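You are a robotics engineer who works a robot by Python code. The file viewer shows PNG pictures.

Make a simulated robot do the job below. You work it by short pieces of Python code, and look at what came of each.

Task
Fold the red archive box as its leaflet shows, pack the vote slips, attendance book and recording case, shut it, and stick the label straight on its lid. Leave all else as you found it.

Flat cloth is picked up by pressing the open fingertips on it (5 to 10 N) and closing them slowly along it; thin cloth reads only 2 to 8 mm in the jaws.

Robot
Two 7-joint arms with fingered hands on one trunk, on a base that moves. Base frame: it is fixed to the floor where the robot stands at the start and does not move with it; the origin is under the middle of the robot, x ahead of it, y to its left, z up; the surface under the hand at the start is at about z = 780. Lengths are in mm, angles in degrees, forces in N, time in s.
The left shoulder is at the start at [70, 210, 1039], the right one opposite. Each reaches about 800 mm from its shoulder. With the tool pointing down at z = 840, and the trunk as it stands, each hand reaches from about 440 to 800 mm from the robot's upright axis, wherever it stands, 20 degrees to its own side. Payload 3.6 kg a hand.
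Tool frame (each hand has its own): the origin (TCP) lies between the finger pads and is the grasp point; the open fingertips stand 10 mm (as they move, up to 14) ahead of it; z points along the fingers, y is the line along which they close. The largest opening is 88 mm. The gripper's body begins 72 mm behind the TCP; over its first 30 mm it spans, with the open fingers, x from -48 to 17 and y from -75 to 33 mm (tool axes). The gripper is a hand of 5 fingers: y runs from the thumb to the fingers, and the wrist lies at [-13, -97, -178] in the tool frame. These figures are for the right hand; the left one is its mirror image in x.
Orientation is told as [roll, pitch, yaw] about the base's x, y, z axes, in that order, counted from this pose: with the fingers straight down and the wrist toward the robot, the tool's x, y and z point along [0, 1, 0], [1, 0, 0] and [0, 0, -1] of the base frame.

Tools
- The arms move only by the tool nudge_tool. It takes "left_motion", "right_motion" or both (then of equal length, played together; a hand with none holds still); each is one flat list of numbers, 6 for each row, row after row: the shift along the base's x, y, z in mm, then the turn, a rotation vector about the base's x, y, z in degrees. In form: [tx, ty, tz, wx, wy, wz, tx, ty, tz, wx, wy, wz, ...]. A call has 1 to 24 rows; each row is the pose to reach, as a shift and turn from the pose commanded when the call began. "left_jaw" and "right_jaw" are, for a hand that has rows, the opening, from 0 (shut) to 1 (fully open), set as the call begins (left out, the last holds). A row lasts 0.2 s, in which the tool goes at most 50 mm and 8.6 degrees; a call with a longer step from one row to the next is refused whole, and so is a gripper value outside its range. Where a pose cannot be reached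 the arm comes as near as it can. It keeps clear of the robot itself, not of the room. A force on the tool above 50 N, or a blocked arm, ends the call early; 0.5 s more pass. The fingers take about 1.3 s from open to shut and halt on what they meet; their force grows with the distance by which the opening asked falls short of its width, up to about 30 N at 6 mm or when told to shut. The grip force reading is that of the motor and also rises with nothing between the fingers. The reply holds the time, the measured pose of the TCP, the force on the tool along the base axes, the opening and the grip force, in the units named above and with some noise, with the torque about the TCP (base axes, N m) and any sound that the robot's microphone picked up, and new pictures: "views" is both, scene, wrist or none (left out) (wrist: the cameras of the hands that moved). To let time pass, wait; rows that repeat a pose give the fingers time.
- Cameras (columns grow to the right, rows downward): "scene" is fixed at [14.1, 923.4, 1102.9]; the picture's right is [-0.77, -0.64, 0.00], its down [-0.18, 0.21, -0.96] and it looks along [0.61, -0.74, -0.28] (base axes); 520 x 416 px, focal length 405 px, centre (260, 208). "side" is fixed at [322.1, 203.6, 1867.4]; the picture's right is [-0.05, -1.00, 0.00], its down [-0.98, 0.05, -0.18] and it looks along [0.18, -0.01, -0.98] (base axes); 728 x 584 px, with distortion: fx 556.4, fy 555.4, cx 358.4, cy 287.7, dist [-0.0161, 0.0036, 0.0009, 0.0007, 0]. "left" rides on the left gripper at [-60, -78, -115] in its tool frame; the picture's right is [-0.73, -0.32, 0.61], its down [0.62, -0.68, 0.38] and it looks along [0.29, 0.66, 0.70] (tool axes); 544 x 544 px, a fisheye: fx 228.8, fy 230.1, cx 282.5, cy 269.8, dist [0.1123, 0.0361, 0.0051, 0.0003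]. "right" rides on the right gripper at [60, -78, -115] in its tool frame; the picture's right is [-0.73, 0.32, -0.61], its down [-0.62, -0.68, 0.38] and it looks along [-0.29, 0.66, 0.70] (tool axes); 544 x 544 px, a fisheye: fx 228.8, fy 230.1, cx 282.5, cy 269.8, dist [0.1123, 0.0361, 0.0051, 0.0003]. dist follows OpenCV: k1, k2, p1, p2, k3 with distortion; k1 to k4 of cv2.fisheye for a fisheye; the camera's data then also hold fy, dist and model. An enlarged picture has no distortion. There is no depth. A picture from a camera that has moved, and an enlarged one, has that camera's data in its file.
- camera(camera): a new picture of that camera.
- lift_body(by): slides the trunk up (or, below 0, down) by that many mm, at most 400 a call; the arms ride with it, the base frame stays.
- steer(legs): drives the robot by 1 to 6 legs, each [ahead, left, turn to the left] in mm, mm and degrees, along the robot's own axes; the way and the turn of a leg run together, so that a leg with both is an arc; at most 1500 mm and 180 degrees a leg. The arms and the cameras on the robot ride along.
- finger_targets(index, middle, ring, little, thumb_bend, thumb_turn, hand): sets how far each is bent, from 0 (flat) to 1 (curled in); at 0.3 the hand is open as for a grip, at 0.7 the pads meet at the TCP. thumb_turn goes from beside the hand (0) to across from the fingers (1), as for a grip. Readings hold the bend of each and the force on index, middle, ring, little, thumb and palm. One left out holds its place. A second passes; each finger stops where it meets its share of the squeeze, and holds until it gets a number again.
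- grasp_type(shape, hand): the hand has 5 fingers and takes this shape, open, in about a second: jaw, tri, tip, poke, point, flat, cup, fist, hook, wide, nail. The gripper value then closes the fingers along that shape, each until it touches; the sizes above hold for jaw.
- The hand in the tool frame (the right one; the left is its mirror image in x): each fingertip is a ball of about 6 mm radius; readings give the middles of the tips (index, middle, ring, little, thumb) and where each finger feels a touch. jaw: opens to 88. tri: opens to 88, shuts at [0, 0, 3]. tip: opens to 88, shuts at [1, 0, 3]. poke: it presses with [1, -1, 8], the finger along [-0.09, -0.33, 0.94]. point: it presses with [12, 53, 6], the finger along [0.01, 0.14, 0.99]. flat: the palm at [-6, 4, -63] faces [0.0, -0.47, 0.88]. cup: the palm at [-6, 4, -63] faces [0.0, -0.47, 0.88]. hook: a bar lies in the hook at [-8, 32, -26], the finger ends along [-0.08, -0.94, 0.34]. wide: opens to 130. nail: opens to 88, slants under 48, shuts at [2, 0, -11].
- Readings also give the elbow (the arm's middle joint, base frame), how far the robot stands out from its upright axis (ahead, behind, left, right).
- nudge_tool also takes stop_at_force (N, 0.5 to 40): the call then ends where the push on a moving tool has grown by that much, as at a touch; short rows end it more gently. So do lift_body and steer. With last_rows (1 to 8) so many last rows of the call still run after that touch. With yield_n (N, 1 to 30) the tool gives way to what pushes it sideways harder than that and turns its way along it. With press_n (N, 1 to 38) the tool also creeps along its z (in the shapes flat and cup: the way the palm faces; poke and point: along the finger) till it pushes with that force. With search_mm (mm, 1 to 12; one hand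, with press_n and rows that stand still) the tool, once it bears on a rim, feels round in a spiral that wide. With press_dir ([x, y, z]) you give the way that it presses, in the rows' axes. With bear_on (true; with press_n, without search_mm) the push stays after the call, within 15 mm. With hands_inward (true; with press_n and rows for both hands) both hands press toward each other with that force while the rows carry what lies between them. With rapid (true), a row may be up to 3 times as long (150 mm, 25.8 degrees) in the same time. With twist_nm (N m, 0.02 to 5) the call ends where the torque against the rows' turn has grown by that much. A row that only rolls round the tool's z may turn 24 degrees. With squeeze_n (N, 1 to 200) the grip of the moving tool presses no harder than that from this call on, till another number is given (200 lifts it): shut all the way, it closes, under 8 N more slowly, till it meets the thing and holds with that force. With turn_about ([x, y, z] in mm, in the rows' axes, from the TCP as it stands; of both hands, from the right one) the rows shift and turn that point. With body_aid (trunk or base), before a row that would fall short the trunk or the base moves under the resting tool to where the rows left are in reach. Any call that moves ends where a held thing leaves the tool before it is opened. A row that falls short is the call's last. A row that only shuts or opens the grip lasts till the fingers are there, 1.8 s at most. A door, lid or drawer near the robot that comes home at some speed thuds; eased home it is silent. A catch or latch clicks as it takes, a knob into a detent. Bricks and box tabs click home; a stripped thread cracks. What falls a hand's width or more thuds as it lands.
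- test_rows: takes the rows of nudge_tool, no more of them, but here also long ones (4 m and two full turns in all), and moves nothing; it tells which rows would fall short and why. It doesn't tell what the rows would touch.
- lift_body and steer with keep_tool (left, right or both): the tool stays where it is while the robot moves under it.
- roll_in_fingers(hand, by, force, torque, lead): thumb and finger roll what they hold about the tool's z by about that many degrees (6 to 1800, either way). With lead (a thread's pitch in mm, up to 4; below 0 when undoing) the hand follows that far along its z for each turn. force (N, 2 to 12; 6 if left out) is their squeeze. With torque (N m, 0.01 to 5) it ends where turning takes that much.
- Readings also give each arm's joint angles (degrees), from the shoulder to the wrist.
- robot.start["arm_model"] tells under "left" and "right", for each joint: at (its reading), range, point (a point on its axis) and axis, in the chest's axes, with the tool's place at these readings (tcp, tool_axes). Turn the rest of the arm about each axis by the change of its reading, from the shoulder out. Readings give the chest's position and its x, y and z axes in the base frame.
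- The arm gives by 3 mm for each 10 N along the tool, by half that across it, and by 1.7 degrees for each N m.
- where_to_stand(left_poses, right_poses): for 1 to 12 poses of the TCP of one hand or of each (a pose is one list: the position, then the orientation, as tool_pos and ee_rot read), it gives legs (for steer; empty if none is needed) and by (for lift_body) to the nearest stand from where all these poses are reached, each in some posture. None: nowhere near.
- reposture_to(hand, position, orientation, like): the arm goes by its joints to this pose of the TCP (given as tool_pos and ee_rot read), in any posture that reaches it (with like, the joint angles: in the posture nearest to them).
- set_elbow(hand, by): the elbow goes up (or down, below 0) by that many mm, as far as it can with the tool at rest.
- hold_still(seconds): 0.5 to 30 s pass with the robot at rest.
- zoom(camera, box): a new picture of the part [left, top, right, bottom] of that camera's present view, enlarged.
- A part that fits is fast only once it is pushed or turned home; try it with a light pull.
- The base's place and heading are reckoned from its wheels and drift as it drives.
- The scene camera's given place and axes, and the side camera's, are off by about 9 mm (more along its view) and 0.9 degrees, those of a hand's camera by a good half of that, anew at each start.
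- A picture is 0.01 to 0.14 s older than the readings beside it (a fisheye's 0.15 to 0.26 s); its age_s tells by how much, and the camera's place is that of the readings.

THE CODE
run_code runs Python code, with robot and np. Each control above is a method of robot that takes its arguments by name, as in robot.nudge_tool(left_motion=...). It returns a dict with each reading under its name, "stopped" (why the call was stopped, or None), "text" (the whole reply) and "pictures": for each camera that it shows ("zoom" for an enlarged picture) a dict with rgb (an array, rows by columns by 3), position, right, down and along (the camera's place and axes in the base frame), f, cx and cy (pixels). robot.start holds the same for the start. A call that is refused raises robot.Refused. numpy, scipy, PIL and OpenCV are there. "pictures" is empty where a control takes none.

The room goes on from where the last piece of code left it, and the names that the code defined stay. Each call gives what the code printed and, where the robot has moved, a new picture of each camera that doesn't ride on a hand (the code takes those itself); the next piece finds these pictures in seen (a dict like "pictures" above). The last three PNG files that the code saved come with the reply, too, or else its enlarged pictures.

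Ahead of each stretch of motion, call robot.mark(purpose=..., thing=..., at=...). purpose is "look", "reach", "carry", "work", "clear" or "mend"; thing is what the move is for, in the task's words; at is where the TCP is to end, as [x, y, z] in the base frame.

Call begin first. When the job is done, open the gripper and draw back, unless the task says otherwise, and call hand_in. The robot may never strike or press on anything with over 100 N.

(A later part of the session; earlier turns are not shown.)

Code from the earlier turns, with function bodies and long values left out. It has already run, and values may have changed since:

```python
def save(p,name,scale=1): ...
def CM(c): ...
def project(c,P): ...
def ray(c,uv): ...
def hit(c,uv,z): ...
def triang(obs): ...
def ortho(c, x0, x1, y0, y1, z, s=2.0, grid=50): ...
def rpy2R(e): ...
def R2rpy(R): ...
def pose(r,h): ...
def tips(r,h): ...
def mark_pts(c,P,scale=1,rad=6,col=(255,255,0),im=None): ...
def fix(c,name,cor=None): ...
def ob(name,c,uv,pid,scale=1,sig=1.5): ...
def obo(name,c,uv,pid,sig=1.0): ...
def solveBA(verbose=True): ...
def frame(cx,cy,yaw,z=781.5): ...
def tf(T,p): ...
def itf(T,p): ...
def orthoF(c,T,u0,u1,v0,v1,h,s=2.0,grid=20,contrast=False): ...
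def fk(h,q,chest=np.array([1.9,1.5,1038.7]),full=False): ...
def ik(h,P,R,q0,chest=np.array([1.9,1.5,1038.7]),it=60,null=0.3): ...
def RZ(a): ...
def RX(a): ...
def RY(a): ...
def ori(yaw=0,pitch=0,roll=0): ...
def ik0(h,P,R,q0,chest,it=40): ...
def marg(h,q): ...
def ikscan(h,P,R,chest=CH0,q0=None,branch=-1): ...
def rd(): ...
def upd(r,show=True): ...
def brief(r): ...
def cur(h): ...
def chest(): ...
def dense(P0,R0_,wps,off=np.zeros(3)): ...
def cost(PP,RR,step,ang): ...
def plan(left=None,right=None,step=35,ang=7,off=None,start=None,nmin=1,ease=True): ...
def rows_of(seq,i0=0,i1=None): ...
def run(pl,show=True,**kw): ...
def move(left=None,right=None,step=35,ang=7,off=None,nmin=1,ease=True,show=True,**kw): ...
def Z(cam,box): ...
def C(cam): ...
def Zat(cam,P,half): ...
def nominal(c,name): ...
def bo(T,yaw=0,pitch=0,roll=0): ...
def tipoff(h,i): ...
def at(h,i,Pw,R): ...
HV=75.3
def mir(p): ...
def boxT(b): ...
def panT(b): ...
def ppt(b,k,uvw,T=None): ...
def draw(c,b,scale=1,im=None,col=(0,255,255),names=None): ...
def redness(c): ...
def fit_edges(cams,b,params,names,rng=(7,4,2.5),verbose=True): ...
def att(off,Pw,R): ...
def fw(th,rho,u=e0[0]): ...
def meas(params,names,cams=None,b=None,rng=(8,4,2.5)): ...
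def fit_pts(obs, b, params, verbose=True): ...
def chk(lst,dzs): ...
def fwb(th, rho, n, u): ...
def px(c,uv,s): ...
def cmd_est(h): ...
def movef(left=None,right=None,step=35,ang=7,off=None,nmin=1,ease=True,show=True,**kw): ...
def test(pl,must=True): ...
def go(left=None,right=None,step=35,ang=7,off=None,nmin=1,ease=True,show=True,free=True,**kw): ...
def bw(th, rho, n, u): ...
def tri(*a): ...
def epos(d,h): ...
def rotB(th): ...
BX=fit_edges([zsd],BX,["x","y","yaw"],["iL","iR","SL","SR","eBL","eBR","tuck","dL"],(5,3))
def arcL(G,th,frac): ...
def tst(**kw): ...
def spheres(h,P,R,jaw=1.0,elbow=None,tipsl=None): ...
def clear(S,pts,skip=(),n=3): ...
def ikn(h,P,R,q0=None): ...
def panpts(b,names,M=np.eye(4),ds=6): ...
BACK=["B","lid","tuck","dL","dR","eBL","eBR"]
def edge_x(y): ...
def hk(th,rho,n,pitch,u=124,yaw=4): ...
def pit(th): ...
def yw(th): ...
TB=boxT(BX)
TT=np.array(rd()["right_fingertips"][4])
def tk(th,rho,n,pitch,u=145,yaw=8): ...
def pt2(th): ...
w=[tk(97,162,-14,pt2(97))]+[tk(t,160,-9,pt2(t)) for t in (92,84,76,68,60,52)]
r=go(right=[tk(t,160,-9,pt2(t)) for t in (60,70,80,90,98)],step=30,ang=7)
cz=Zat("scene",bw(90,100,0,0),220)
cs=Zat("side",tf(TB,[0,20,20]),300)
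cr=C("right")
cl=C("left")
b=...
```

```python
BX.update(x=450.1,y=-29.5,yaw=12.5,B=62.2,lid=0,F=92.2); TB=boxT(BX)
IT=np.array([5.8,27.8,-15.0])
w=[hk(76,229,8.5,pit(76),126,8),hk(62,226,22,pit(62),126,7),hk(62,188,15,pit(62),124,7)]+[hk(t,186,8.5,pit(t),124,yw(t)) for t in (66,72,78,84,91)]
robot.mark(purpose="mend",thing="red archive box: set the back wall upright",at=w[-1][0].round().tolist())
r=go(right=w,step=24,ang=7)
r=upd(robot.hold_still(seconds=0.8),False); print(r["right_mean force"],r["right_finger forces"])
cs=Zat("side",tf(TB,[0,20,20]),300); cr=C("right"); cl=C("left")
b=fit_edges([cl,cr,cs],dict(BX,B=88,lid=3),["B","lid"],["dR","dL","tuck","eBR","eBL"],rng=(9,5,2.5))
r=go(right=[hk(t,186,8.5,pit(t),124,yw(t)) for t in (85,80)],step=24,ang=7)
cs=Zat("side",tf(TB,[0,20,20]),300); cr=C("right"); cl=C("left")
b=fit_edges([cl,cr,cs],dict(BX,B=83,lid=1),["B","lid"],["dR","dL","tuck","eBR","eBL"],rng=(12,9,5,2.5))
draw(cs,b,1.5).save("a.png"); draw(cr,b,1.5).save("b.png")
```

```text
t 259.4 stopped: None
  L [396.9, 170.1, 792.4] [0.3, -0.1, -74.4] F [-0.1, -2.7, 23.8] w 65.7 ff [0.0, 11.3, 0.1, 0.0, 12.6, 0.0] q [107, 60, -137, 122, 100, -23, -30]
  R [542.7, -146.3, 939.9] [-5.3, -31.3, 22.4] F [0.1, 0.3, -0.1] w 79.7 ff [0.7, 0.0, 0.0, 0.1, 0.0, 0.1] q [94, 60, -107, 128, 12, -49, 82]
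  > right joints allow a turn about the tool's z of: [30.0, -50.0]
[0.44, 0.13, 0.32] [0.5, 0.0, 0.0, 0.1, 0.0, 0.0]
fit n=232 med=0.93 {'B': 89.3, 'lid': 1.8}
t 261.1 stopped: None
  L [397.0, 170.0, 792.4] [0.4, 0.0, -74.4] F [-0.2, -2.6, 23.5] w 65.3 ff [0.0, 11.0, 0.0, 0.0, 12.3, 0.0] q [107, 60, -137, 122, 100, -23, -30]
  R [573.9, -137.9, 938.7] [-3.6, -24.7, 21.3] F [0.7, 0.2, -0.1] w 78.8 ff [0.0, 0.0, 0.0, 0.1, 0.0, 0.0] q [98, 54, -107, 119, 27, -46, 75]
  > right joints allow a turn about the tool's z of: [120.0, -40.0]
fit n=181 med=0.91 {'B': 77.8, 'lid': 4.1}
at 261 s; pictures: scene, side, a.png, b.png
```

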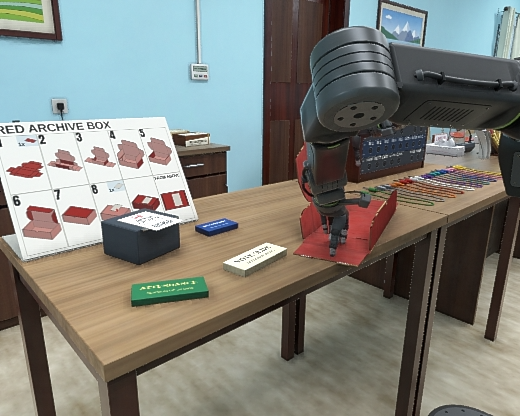

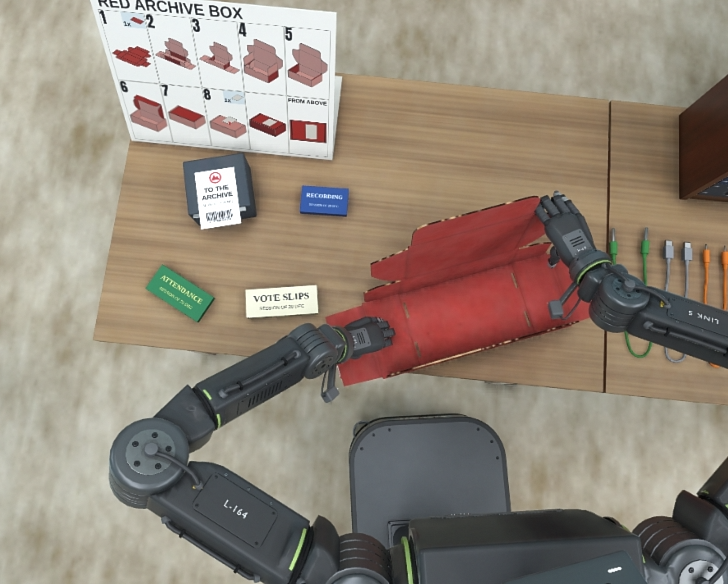

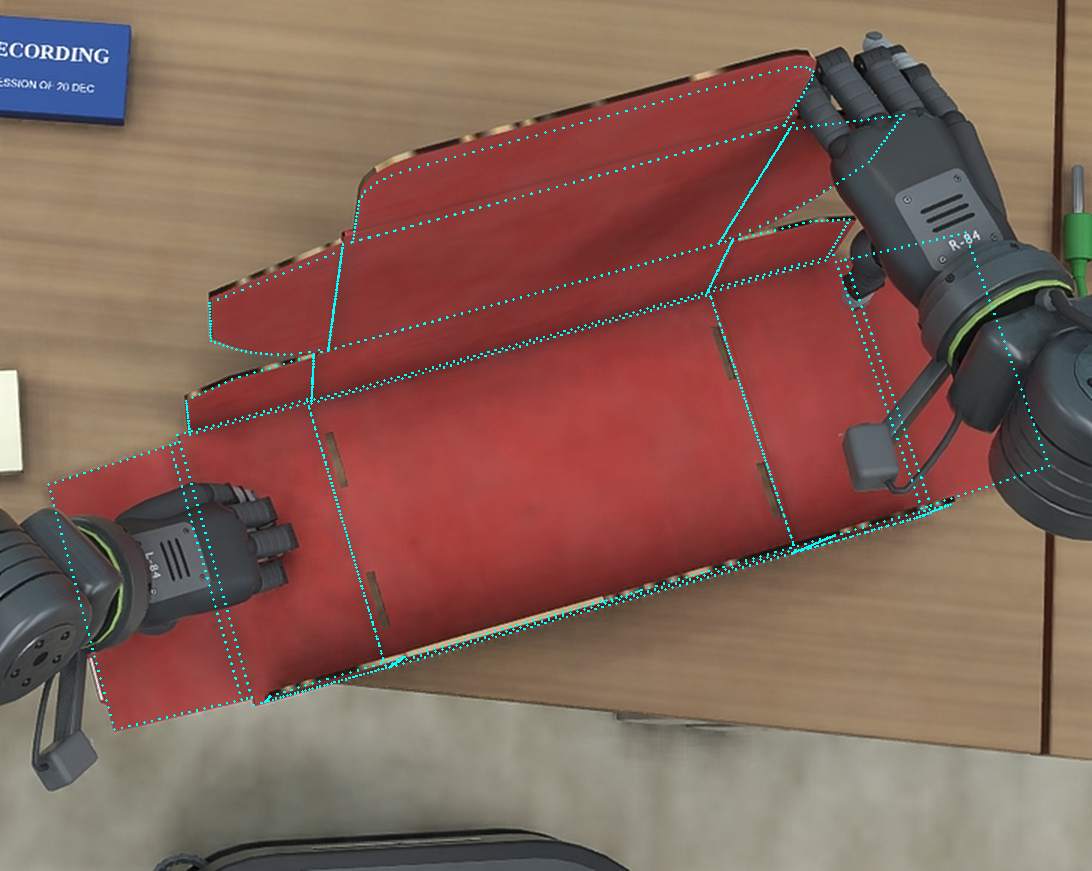

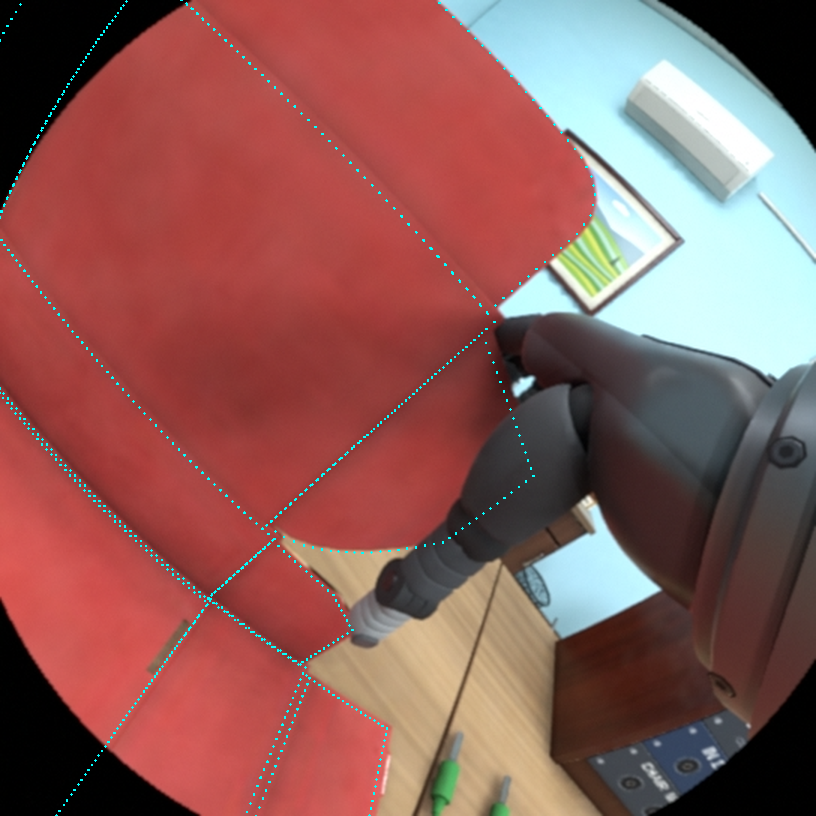

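```python
r=go(right=[hk(t,186,8.5,pit(t),124,yw(t)) for t in (86,92,98,104,110,117)],step=26,ang=7)
r=upd(robot.hold_still(seconds=1.5),False); print(r["right_mean force"],r["right_finger forces"])
cs=Zat("side",tf(TB,[0,20,20]),300); cr=C("right"); cl=C("left"); cz=Zat("scene",bw(110,100,0,0),220)
b=fit_edges([cl,cr,cs,cz],dict(BX,B=112,lid=7),["B","lid"],["dR","dL","tuck","eBR","eBL"],rng=(9,5,2.5))
r=go(right=[hk(t,186,8.5,pit(t),124,yw(t)) for t in (110,104,98,92,86,81)],step=26,ang=7)
cs=Zat("side",tf(TB,[0,20,20]),300); cr=C("right"); cl=C("left"); cz=Zat("scene",bw(90,100,0,0),220)
b=fit_edges([cl,cr,cs,cz],dict(BX,B=86,lid=3),["B","lid"],["dR","dL","tuck","eBR","eBL"],rng=(14,9,5,2.5))
draw(cs,b,1.5).save("a.png"); draw(cr,b,1.5).save("b.png")
```

```text
t 262.9 stopped: None
  L [397.0, 169.9, 792.4] [0.3, -0.2, -74.3] F [-0.3, -1.7, 24.1] w 65.3 ff [0.0, 11.3, 0.0, 0.0, 11.9, 0.0] q [107, 60, -137, 122, 100, -23, -30]
  R [471.0, -164.2, 923.0] [-12.1, -46.3, 28.8] F [0.4, -0.1, 0.1] w 79.3 ff [0.7, 0.0, 0.1, 0.0, 0.1, 0.1] q [78, 72, -109, 141, -30, -54, 96]
  > right joints allow a turn about the tool's z of: [30.0, -60.0]
[0.42, -0.15, 0.24] [0.6, 0.1, 0.0, 0.0, 0.0, 0.1]
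fit n=389 med=1.22 {'B': 112.0, 'lid': 6.2}
t 266.2 stopped: None
  L [397.1, 170.0, 792.4] [0.3, -0.1, -74.3] F [-0.8, -2.9, 24.6] w 65.3 ff [0.1, 11.8, 0.0, 0.0, 14.1, 0.0] q [106, 60, -138, 121, 99, -22, -30]
  R [572.9, -137.5, 937.4] [-3.7, -25.3, 21.6] F [-0.6, -0.2, 0.0] w 79.2 ff [0.2, 0.1, 0.0, 0.0, 0.0, 0.0] q [96, 54, -106, 119, 25, -46, 75]
  > right joints allow a turn about the tool's z of: [120.0, -40.0]
fit n=306 med=1.13 {'B': 80.2, 'lid': 2.2}
at 266 s; pictures: scene, side, a.png, b.png
```

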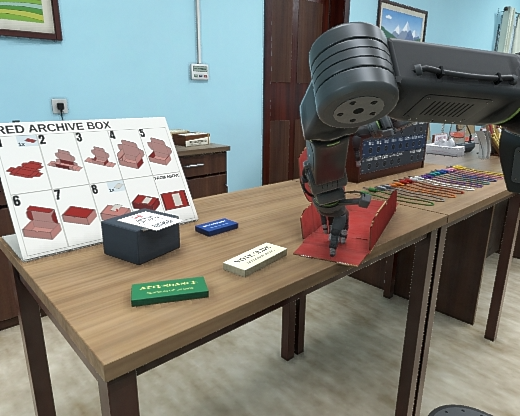

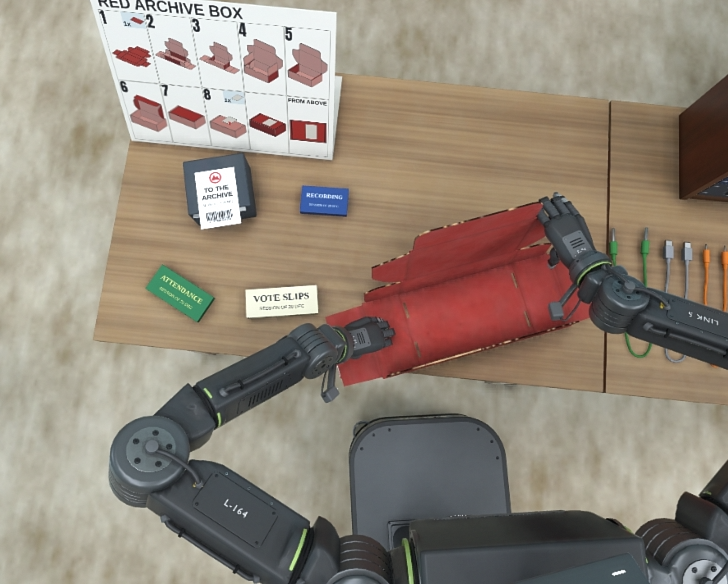

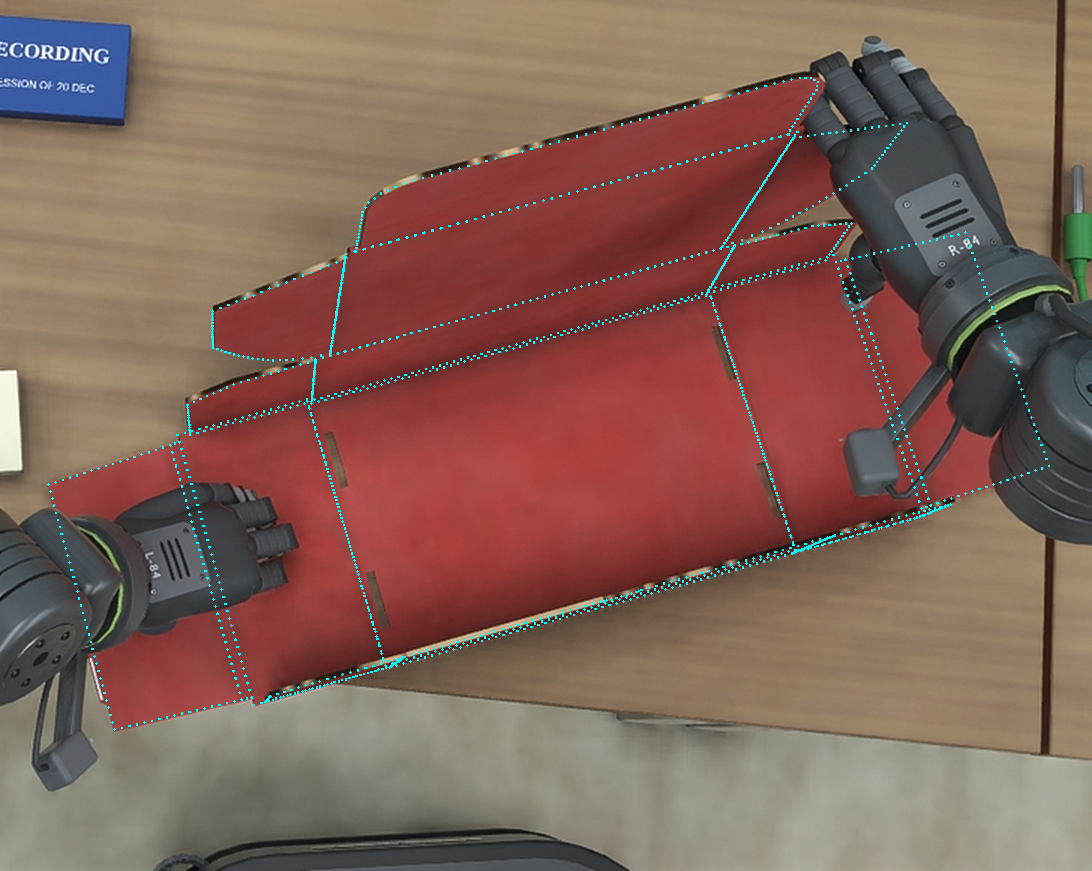

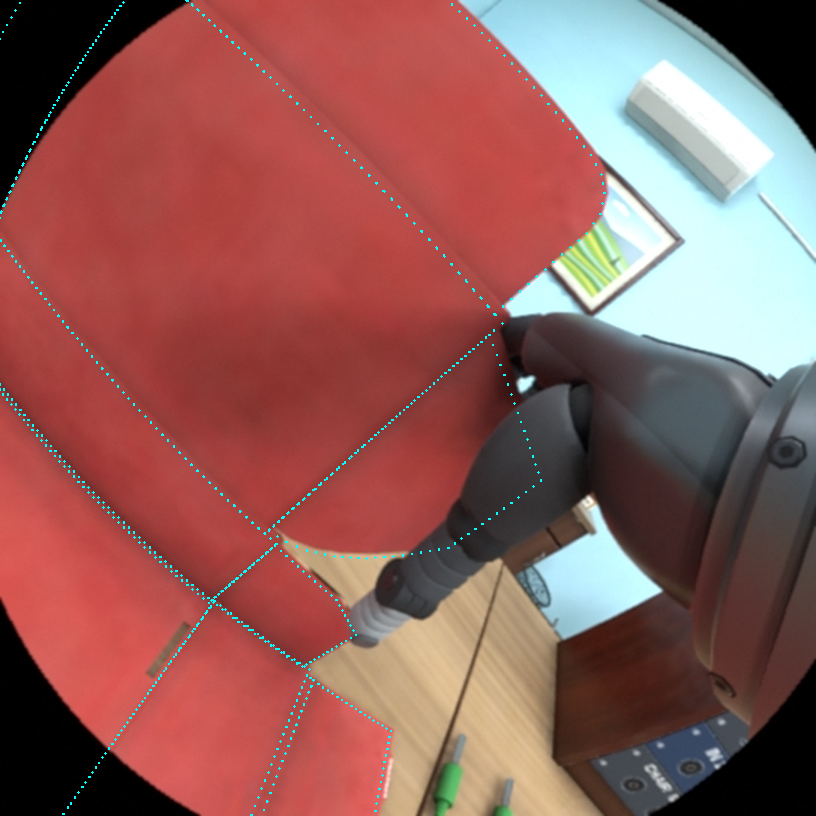

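```python
BX.update(B=80.2,lid=2.0)
P,R=cur("right")
W1=(tf(TB,[215,88,125]),bo(TB,50,-22,0))
robot.mark(purpose="reach",thing="red archive box: back right ear",at=tf(TB,[172,95,45]).round().tolist())
r=go(right=[(P+TB[:3,:3]@np.array([62,6,0]),R),W1],step=35,ang=8)
r=upd(robot.grasp_type(shape="poke",hand="right"),False); print(r["right_fingertips"],r["right_bend"])
cs=Zat("side",tf(TB,[0,20,20]),300); cl=C("left"); cz=Zat("scene",bw(90,100,0,0),220)
b=fit_edges([cl,cs,cz],BX,["B","lid"],["dR","dL","tuck","eBR","eBL"],rng=(9,5,2.5))
save(C("right"),"a.png",1.5); save(Z("left",[150,20,330,200]),"b.png",1.5); save(Zat("side",cur("right")[0]+[0,0,40],120),"c.png")
```

```text
t 269.6 stopped: None
  L [397.0, 169.9, 792.3] [0.3, -0.1, -74.3] F [-0.3, -2.1, 23.6] w 65.4 ff [0.0, 11.6, 0.0, 0.1, 12.4, 0.0] q [106, 60, -138, 121, 99, -22, -30]
  R [581.5, -221.8, 904.5] [0.0, -21.8, 62.3] F [-1.4, -0.2, -1.5] w 79.1 ff [0.0, 0.1, 0.0, 0.0, 0.1, 0.0] q [53, 54, -48, 85, 110, -56, -51]
  > right joints allow a turn about the tool's z of: [190.0, -40.0]
[[1.4, 3.7, 3.3], [-7.9, -2.9, -35.6], [-21.2, -6.1, -42.2], [-31.5, -7.1, -46.3], [8.5, 1.8, -32.2]] [0.7, 0.89, 0.92, 0.92, 1.0, 0.93]
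fit n=273 med=1.08 {'B': 80.6, 'lid': 1.8}
at 271 s; pictures: scene, side, a.png, b.png, c.png
```

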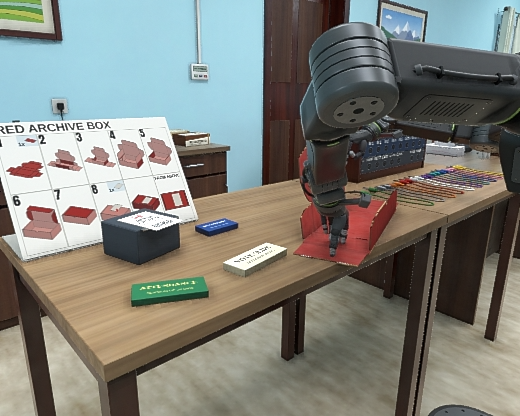

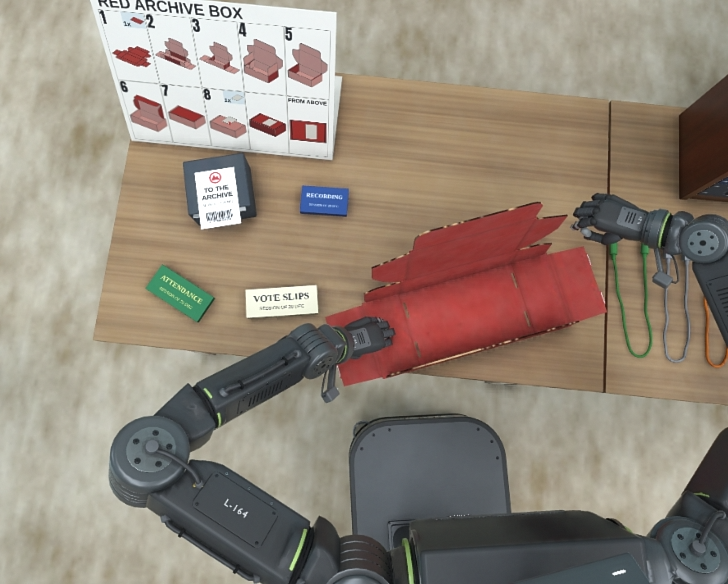

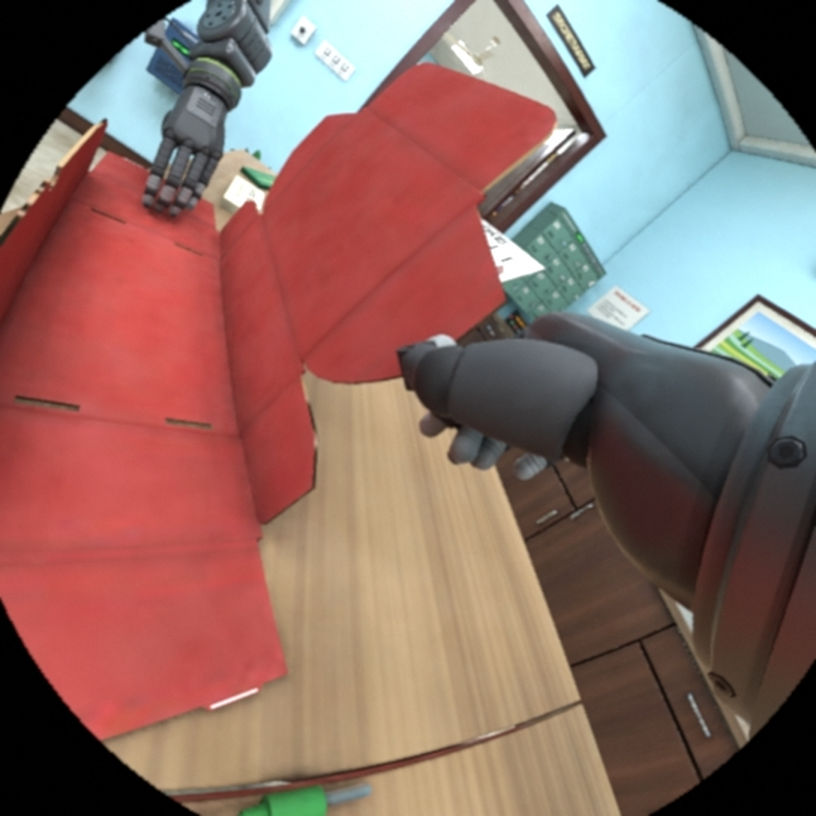

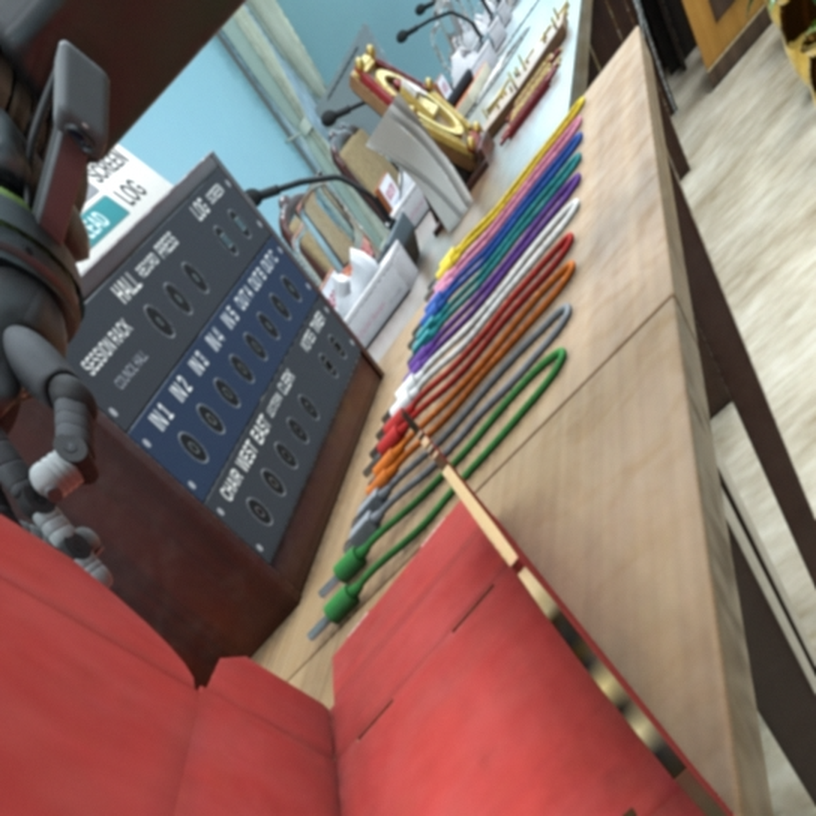

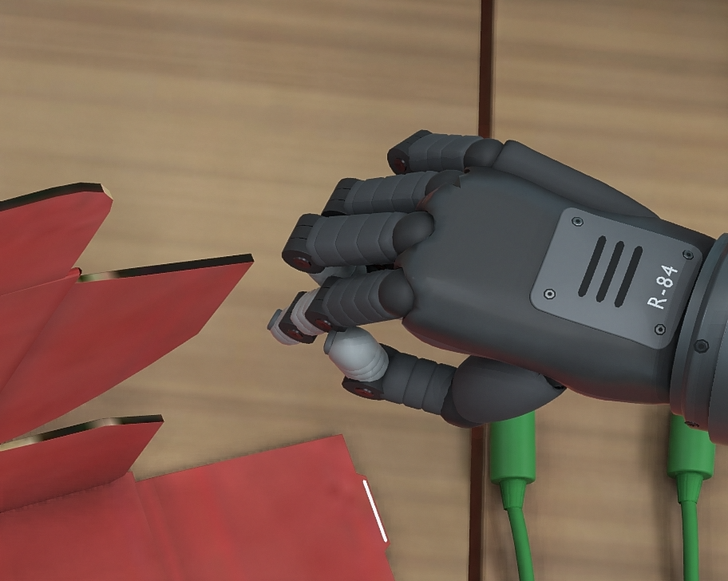

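```python
BX.update(B=80.5,lid=2.0)
PK=np.array([1.4,3.7,3.3])
def mir(h,p): return np.array(p,float)*[1 if h=="right" else -1,1,1]
def poke_sph(h,P,R,el=None):
    S=[s for s in spheres(h,P,R,1,el) if s[0] in("cam","stalk","cable","wrist","flange","palm","fore")]
    for n,p,r in (("idx",(3,10,-15),7),("idx",(5,14,-35),8),("idx",(7,8,-60),10),("thk",(15,-15,-23),8),("tht",(8.5,1.8,-32),7),("th",(13,-28,-45),10),("th",(8,-36,-70),13),
                  ("mid",(-8,10,-25),7),("mid",(-8,27,-38),8),("mid",(-7,15,-60),10),("ring",(-22,6,-29),7),("ring",(-22,24,-39),8),("ring",(-22,13,-60),10),("lit",(-34,4,-36),7),("lit",(-36,18,-45),8),("lit",(-37,8,-65),10)):
        S.append((n,P+R@mir(h,p),r))
    return S
def earpose(h,k,al,r,rho,yaw,pitch,n=7.0,b=None):
    b=dict(b or BX); b[k]=al; su=1 if k[2]=="R" else -1; sv=1 if k[1]=="B" else -1
    return att(mir(h,PK),ppt(b,k,(su*(115.5+r),sv*(75.3+rho),-n)),bo(TB,su*yaw,pitch,0))
def ear_arc(h,k,top=126):
    if k[1]=="B": f=lambda a:(56,np.interp(a,[0,60,120],[38,36,30]),np.interp(a,[0,60,126],[72,72,78]),-22)
    else: f=lambda a:(57,np.interp(a,[0,30,80,120],[47,46,36,32]),np.interp(a,[0,60,126],[35,50,68]),-22)
    return lambda a,n=7.0: earpose(h,k,a,*f(a),n=n)
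for k in ("eBR","eFR"):
    A=ear_arc("right",k); q0=None
    for a in (-8,0,20,45,70,90,110,126):
        PR=A(a); q,e,el=ikn("right",*PR,q0); q0=q
        b=dict(BX); b[k]=max(a,0)
        if k=="eFR": b["eBR"]=85
        print(k,a,np.round(itf(TB,PR[0])),np.round(q).astype(int),round(e,3),clear(poke_sph("right",*PR,el),panpts(b,BACK+["F","eFR"]),n=4))
```

```text
eBR -8 [175.  97.  38.] [ 55  36 -50  59 116 -74 -81] 0.0 [('thk', 2), ('tht', 3), ('idx', 5), ('mid', 14)]
eBR 0 [176.  90.  39.] [ 53  38 -50  62 116 -73 -80] 0.0 [('idx', -3), ('tht', 7), ('mid', 8), ('thk', 9)]
eBR 20 [176.  70.  42.] [ 51  42 -49  69 117 -71 -78] 0.0 [('idx', -3), ('tht', 6), ('thk', 8), ('mid', 9)]
eBR 45 [166.  48.  45.] [ 47  46 -49  78 117 -68 -75] 0.0 [('idx', -1), ('tht', 7), ('mid', 11), ('thk', 12)]
eBR 70 [148.  32.  46.] [ 45  48 -49  85 116 -65 -72] 0.0 [('idx', 1), ('mid', 10), ('tht', 11), ('ring', 17)]
eBR 90 [129.  26.  45.] [ 45  48 -50  87 115 -64 -71] 0.0 [('idx', 2), ('mid', 9), ('ring', 12), ('tht', 16)]
eBR 110 [109.  26.  43.] [ 45  46 -51  88 114 -64 -70] 0.0 [('idx', 4), ('mid', 7), ('ring', 7), ('lit', 16)]
eBR 126 [94. 31. 41.] [ 47  43 -52  87 113 -65 -70] 0.0 [('ring', 5), ('mid', 5), ('idx', 5), ('lit', 7)]
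eFR -8 [175. -93.  51.] [ 23  88 -54 131  72  -9  -6] 0.0 [('idx', 12), ('mid', 16), ('ring', 20), ('tht', 30)]
eFR 0 [176. -85.  50.] [ 24  86 -54 129  76 -11  -9] 0.0 [('idx', 5), ('mid', 12), ('ring', 19), ('tht', 24)]
eFR 20 [176. -65.  49.] [ 28  81 -54 123 100 -17 -35] 0.0 [('idx', 5), ('mid', 13), ('ring', 20), ('tht', 22)]
eFR 45 [166. -42.  45.] [ 31  74 -52 117 107 -27 -46] 0.0 [('idx', 4), ('mid', 12), ('tht', 19), ('ring', 21)]
eFR 70 [148. -25.  39.] [ 34  67 -52 111 109 -34 -51] 0.0 [('idx', 3), ('mid', 11), ('tht', 14), ('ring', 22)]
eFR 90 [129. -18.  36.] [ 36  62 -52 108 109 -40 -55] 0.0 [('idx', 2), ('tht', 11), ('mid', 11), ('ring', 14)]
eFR 110 [109. -18.  34.] [ 37  58 -53 107 110 -44 -58] 0.0 [('idx', 1), ('tht', 6), ('lit', 7), ('ring', 9)]
eFR 126 [ 94. -23.  33.] [ 38  56 -54 106 110 -47 -60] 0.0 [('idx', 1), ('tht', 3), ('thk', 3), ('lit', 6)]
at 271 s; pictures: none, as the robot has not moved
```

```python
A=ear_arc("right","eBR")
p0=A(-4)
w=[(tf(TB,[212,102,70]),bo(TB,66,-22,0)),(p0[0]+TB[:3,:3]@[8,2,3],p0[1]),p0]
r=go(right=w,step=35,ang=8,show=False)
robot.mark(purpose="work",thing="red archive box: fold the back right ear in",at=A(128)[0].round().tolist())
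r=go(right=[A(a) for a in range(8,129,12)],step=16,ang=7)
print(r["right_fingertips"][0],r["right_touch"])
cs=Zat("side",tf(TB,[60,20,20]),160); cl=Z("left",[130,100,280,250]); cr=C("right")
b=dict(BX,eBR=126)
draw(cs,b,1.5).save("a.png"); draw(cl,b,1).save("b.png"); draw(cr,b,1.5).save("c.png")
```

```text
t 275.4 stopped: None
  L [396.8, 169.8, 792.3] [0.3, -0.1, -74.3] F [0.7, -1.4, 23.1] w 65.4 ff [0.1, 11.7, 0.0, 0.0, 11.9, 0.1] q [106, 60, -137, 121, 99, -22, -30]
  R [500.4, -115.5, 822.1] [-0.6, -22.6, 90.5] F [-1.9, -5.3, 7.4] w 0.2 ff [0.1, 6.4, 1.2, 2.8, 0.1, 0.1] q [49, 45, -57, 87, 117, -61, -72]
  > right joints allow a turn about the tool's z of: [40.0, -60.0]
[2.7, 1.4, 3.2] [None, [-11.0, 20.4, -19.9], [-25.2, 12.5, -24.6], [-45.3, 14.1, -37.6], None]
at 276 s; pictures: scene, side, a.png, b.png, c.png
```

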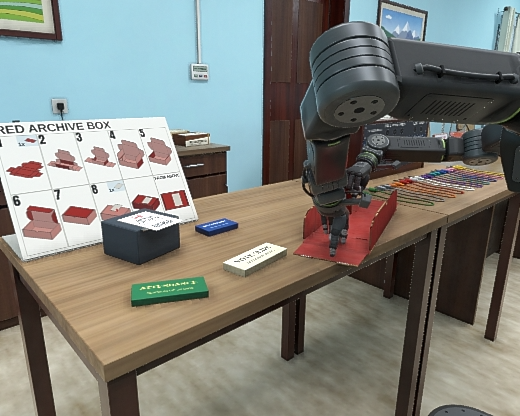

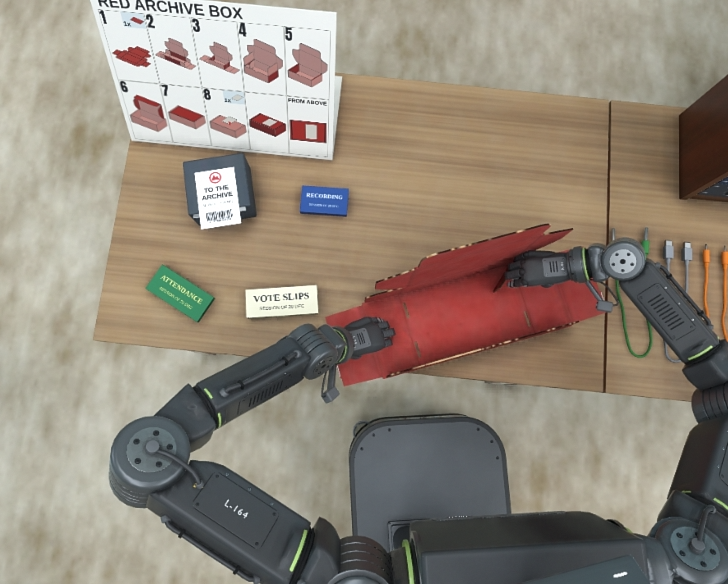

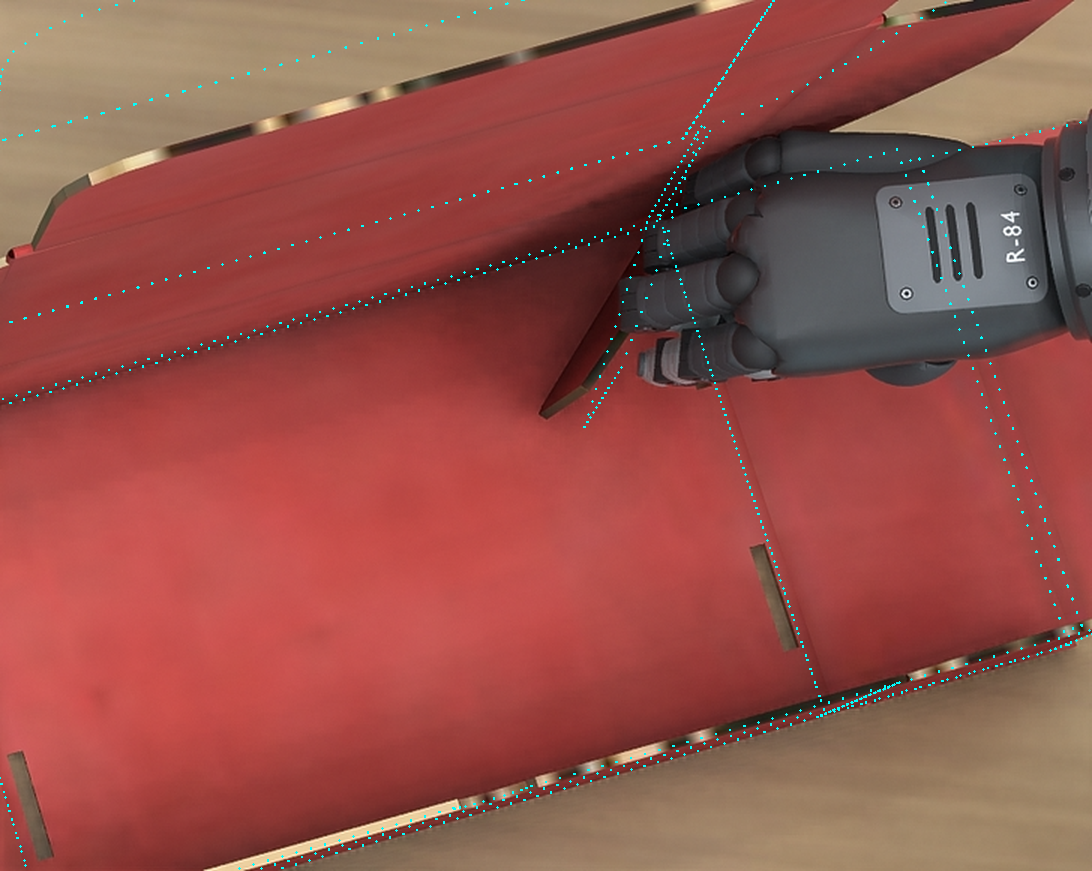

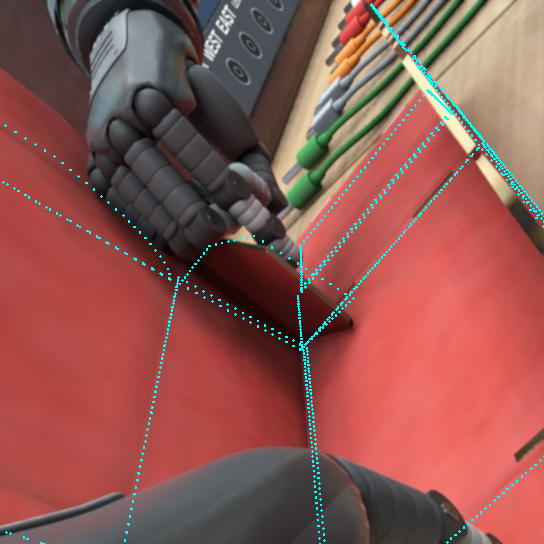

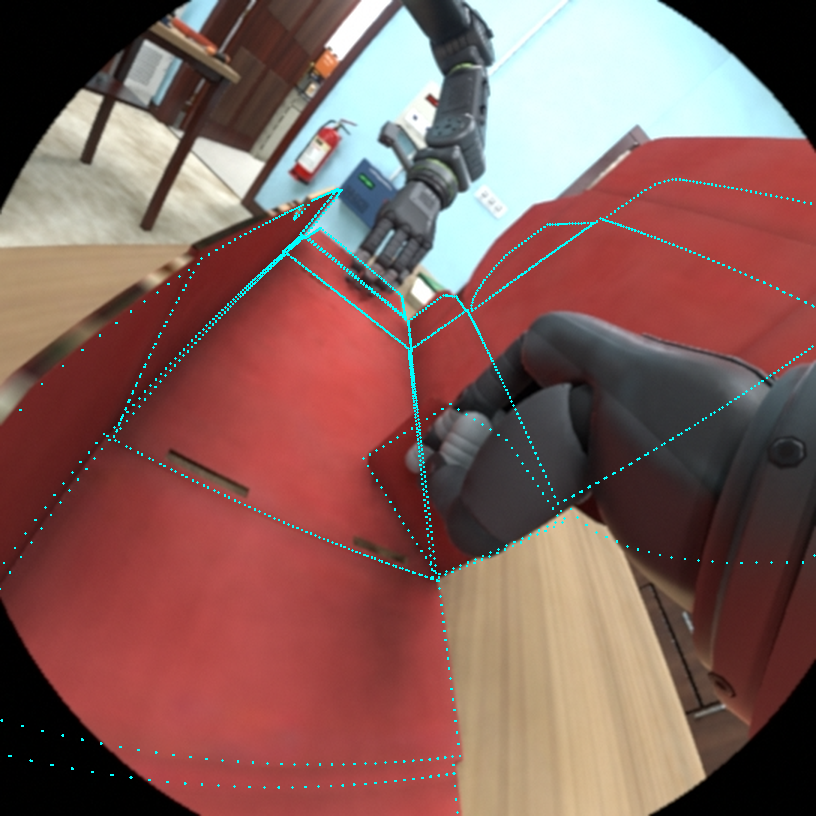

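```python
def ear_arc(h,k):
    if k[1]=="B": f=lambda a:(56,np.interp(a,[0,60,120],[39,38,37]),np.interp(a,[0,60,126],[72,70,68]),-22)
    else: f=lambda a:(57,np.interp(a,[0,30,80,120],[47,46,43,43]),np.interp(a,[0,60,126],[35,50,60]),-22)
    return lambda a,n=7.0: earpose(h,k,a,*f(a),n=n)
Ab=ear_arc("right","eBR"); A=ear_arc("right","eFR"); p0=A(-6)
robot.mark(purpose="reach",thing="red archive box: front right ear",at=p0[0].round().tolist())
w=[(Ab(110)[0]+[0,0,6],Ab(110)[1]),(Ab(78)[0]+[0,0,12],Ab(78)[1]),(tf(TB,[195,-40,72]),bo(TB,50,-22,0)),(tf(TB,[197,-90,72]),p0[1]),p0]
r=go(right=w,step=32,ang=8,show=False)
cs=Zat("side",tf(TB,[60,20,20]),160); draw(cs,dict(BX,eBR=95,B=83),1.5).save("a.png")
robot.mark(purpose="work",thing="red archive box: fold the front right ear in",at=A(126)[0].round().tolist())
r=go(right=[A(a) for a in range(6,127,12)],step=16,ang=7)
print(r["right_fingertips"][0],r["right_touch"])
cs=Zat("side",tf(TB,[60,20,20]),160); cr=C("right")
b=dict(BX,eBR=95,eFR=126,B=83)
draw(cs,b,1.5).save("b.png"); draw(cr,b,1.5).save("c.png")
```

```text
t 280.6 stopped: None
  L [397.0, 170.0, 792.3] [0.4, -0.1, -74.2] F [-1.3, -2.2, 23.3] w 66.1 ff [0.1, 11.7, 0.0, 0.0, 12.1, 0.0] q [106, 60, -138, 121, 99, -22, -30]
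  R [449.2, -127.7, 825.3] [0.0, -22.0, 72.5] F [-0.5, -1.3, 0.4] w 0.2 ff [1.1, 0.0, 0.0, 0.0, 0.0, 0.1] q [38, 60, -55, 112, 103, -38, -48]
  > right joints allow a turn about the tool's z of: [10.0, -160.0]
[1.7, -1.1, 2.1] [[5.9, 2.1, 2.9], None, None, None, None]
at 281 s; pictures: scene, side, a.png, b.png, c.png
```

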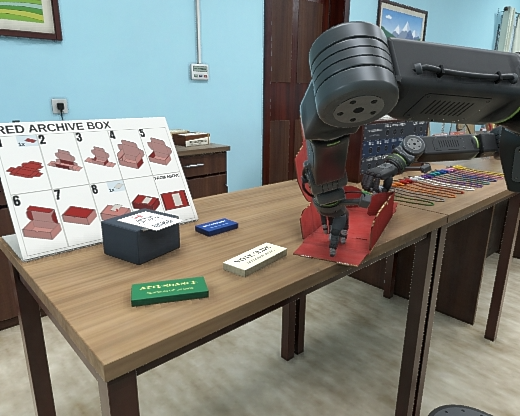

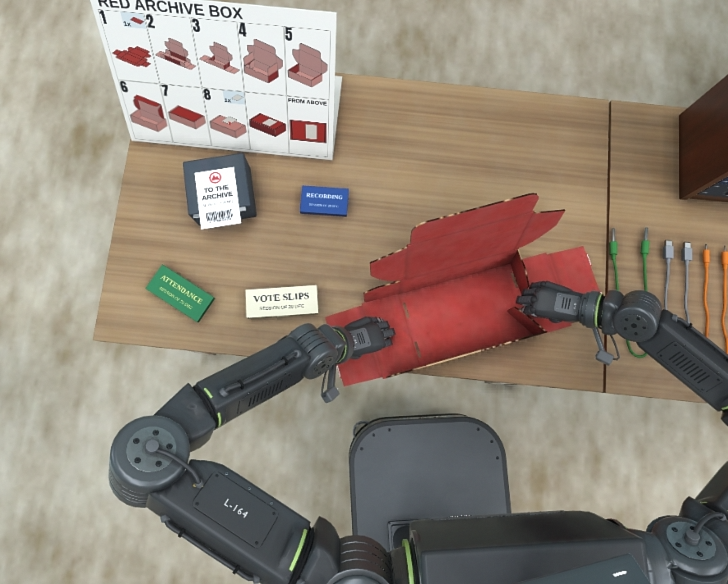

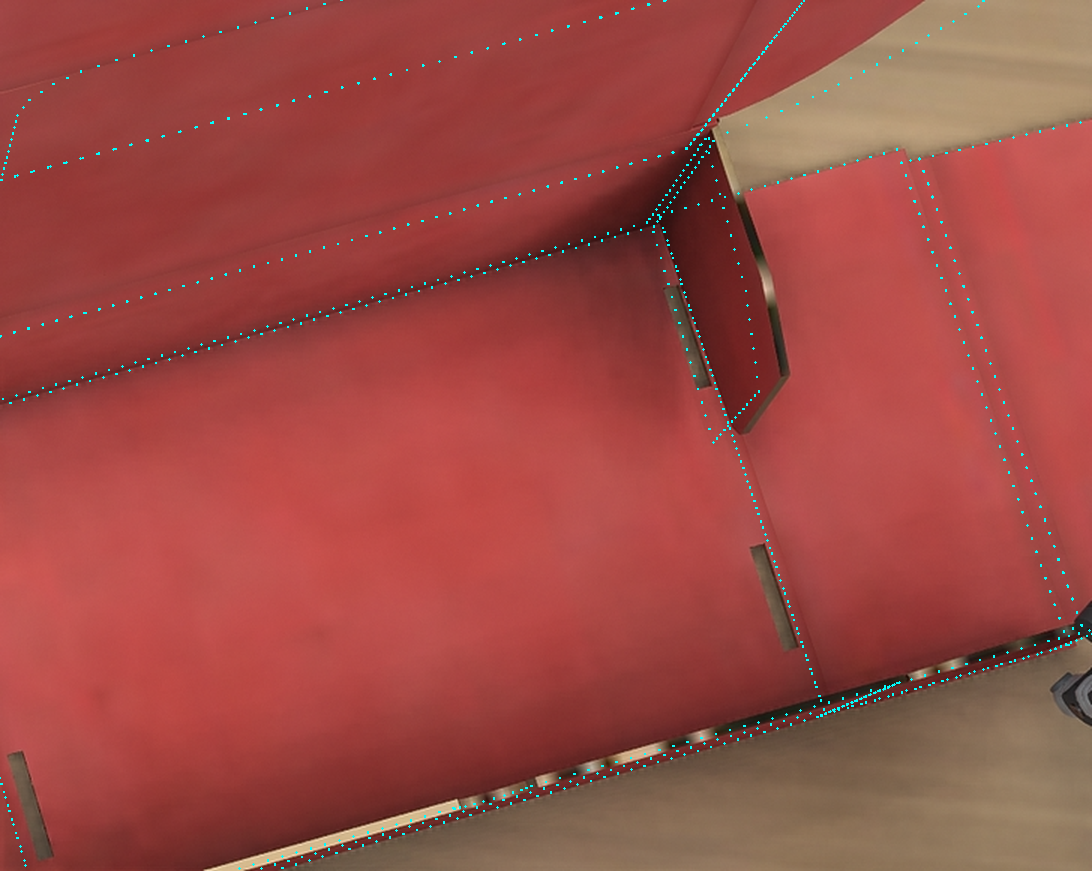

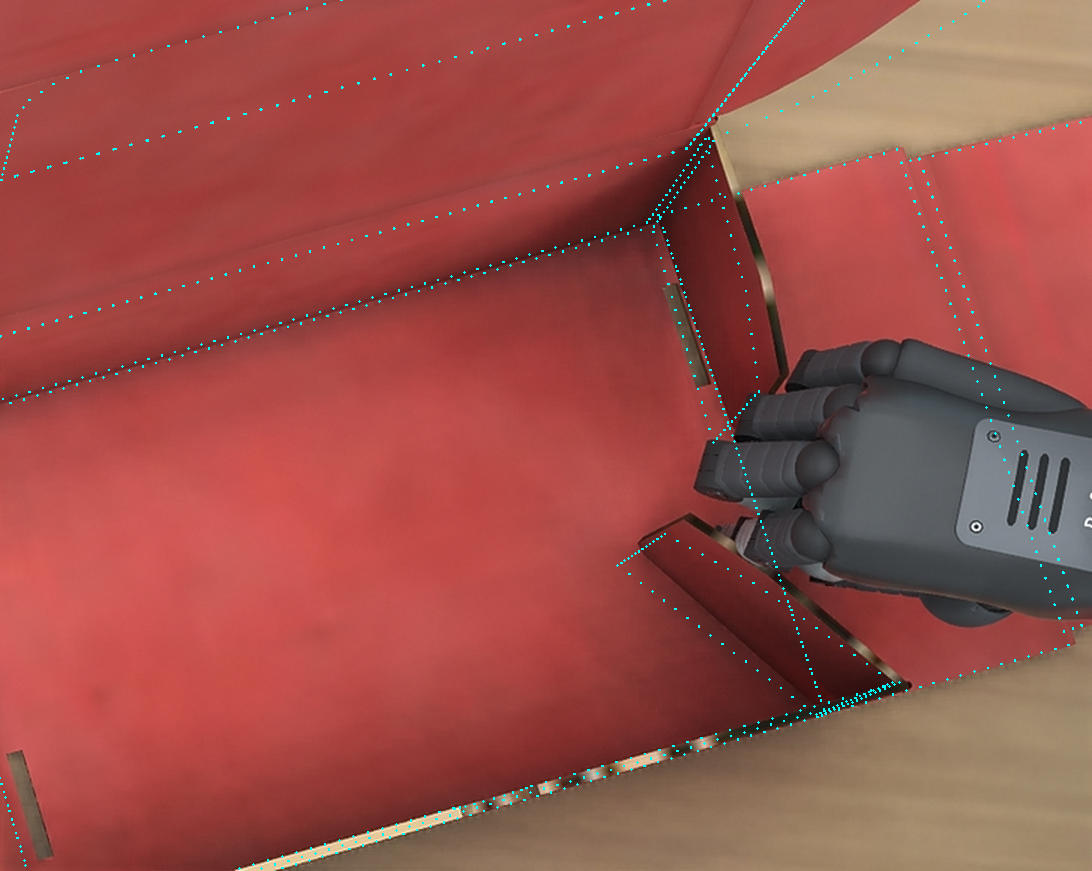

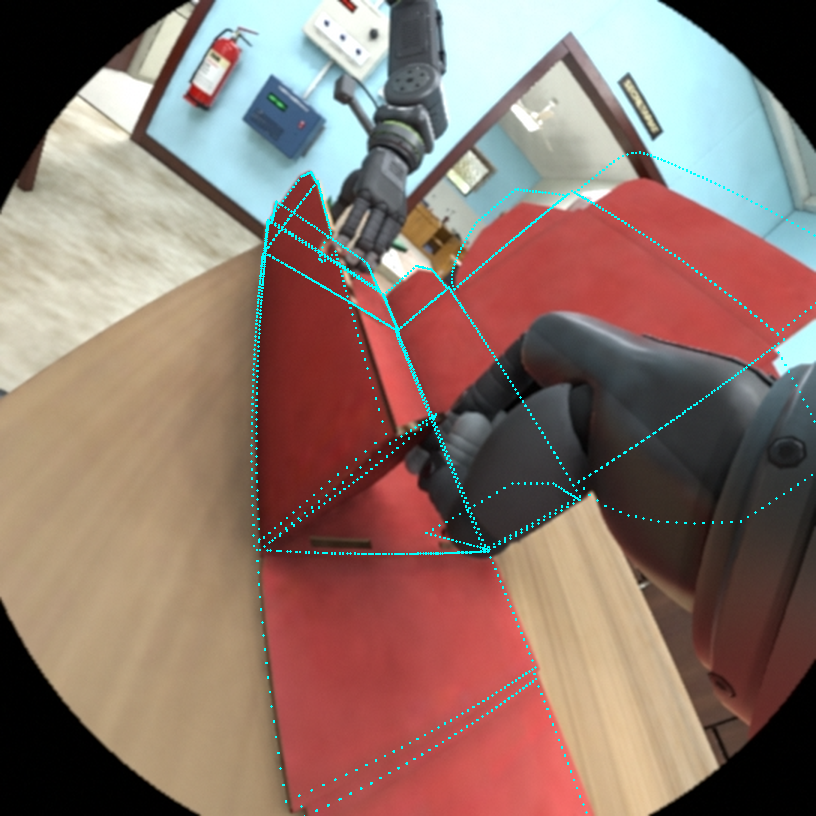

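```python
r=go(right=[A(131),A(135)],step=16,ang=7,show=False)
r=upd(robot.hold_still(seconds=0.7),False)
HR=(tf(TB,[45,-5,14]),bo(TB,72,0,0))
robot.mark(purpose="reach",thing="red archive box: hold the base",at=HR[0].round().tolist())
w=[(A(110)[0]+[0,0,3],A(110)[1]),(A(78)[0]+[0,0,10],A(78)[1]),(tf(TB,[135,-15,105]),bo(TB,62,-12,0)),(tf(TB,[70,-5,112]),bo(TB,70,0,0))]
r=go(right=w,step=32,ang=8,show=False)
r=upd(robot.grasp_type(shape="jaw",hand="right"),False)
r=go(right=[(tf(TB,[48,-5,90]),HR[1]),HR],step=32,right_jaw=0.7)
print(np.round(itf(TB,tips(r,"right"))))
cs=Zat("side",tf(TB,[60,20,20]),160); cl=Z("left",[130,60,330,260]); cr=C("right")
b=dict(BX,eBR=88,eFR=88,B=79)
draw(cs,b,1.5).save("a.png"); draw(cl,b,1.5).save("b.png"); draw(cr,b,1.5).save("c.png")
```

```text
t 287.0 stopped: None
  L [397.0, 170.2, 792.3] [0.4, -0.1, -74.2] F [0.7, -2.6, 23.3] w 66.2 ff [0.1, 11.3, 0.0, 0.0, 12.2, 0.1] q [106, 60, -138, 121, 99, -22, -30]
  R [456.4, -74.9, 793.0] [0.0, 0.1, 84.4] F [0.1, 0.5, 0.4] w 61.7 ff [0.1, 0.7, 0.0, 0.1, 0.0, 0.0] q [54, 43, -69, 104, 84, -60, -33]
  > right joints allow a turn about the tool's z of: [70.0, -120.0]
[[  9.   3.   8.]
 [ 14.  17.  10.]
 [ 18.  29.  12.]
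 [ 20.  43.  24.]
 [ 81. -15.  11.]]
at 287 s; pictures: scene, side, a.png, b.png, c.png
```

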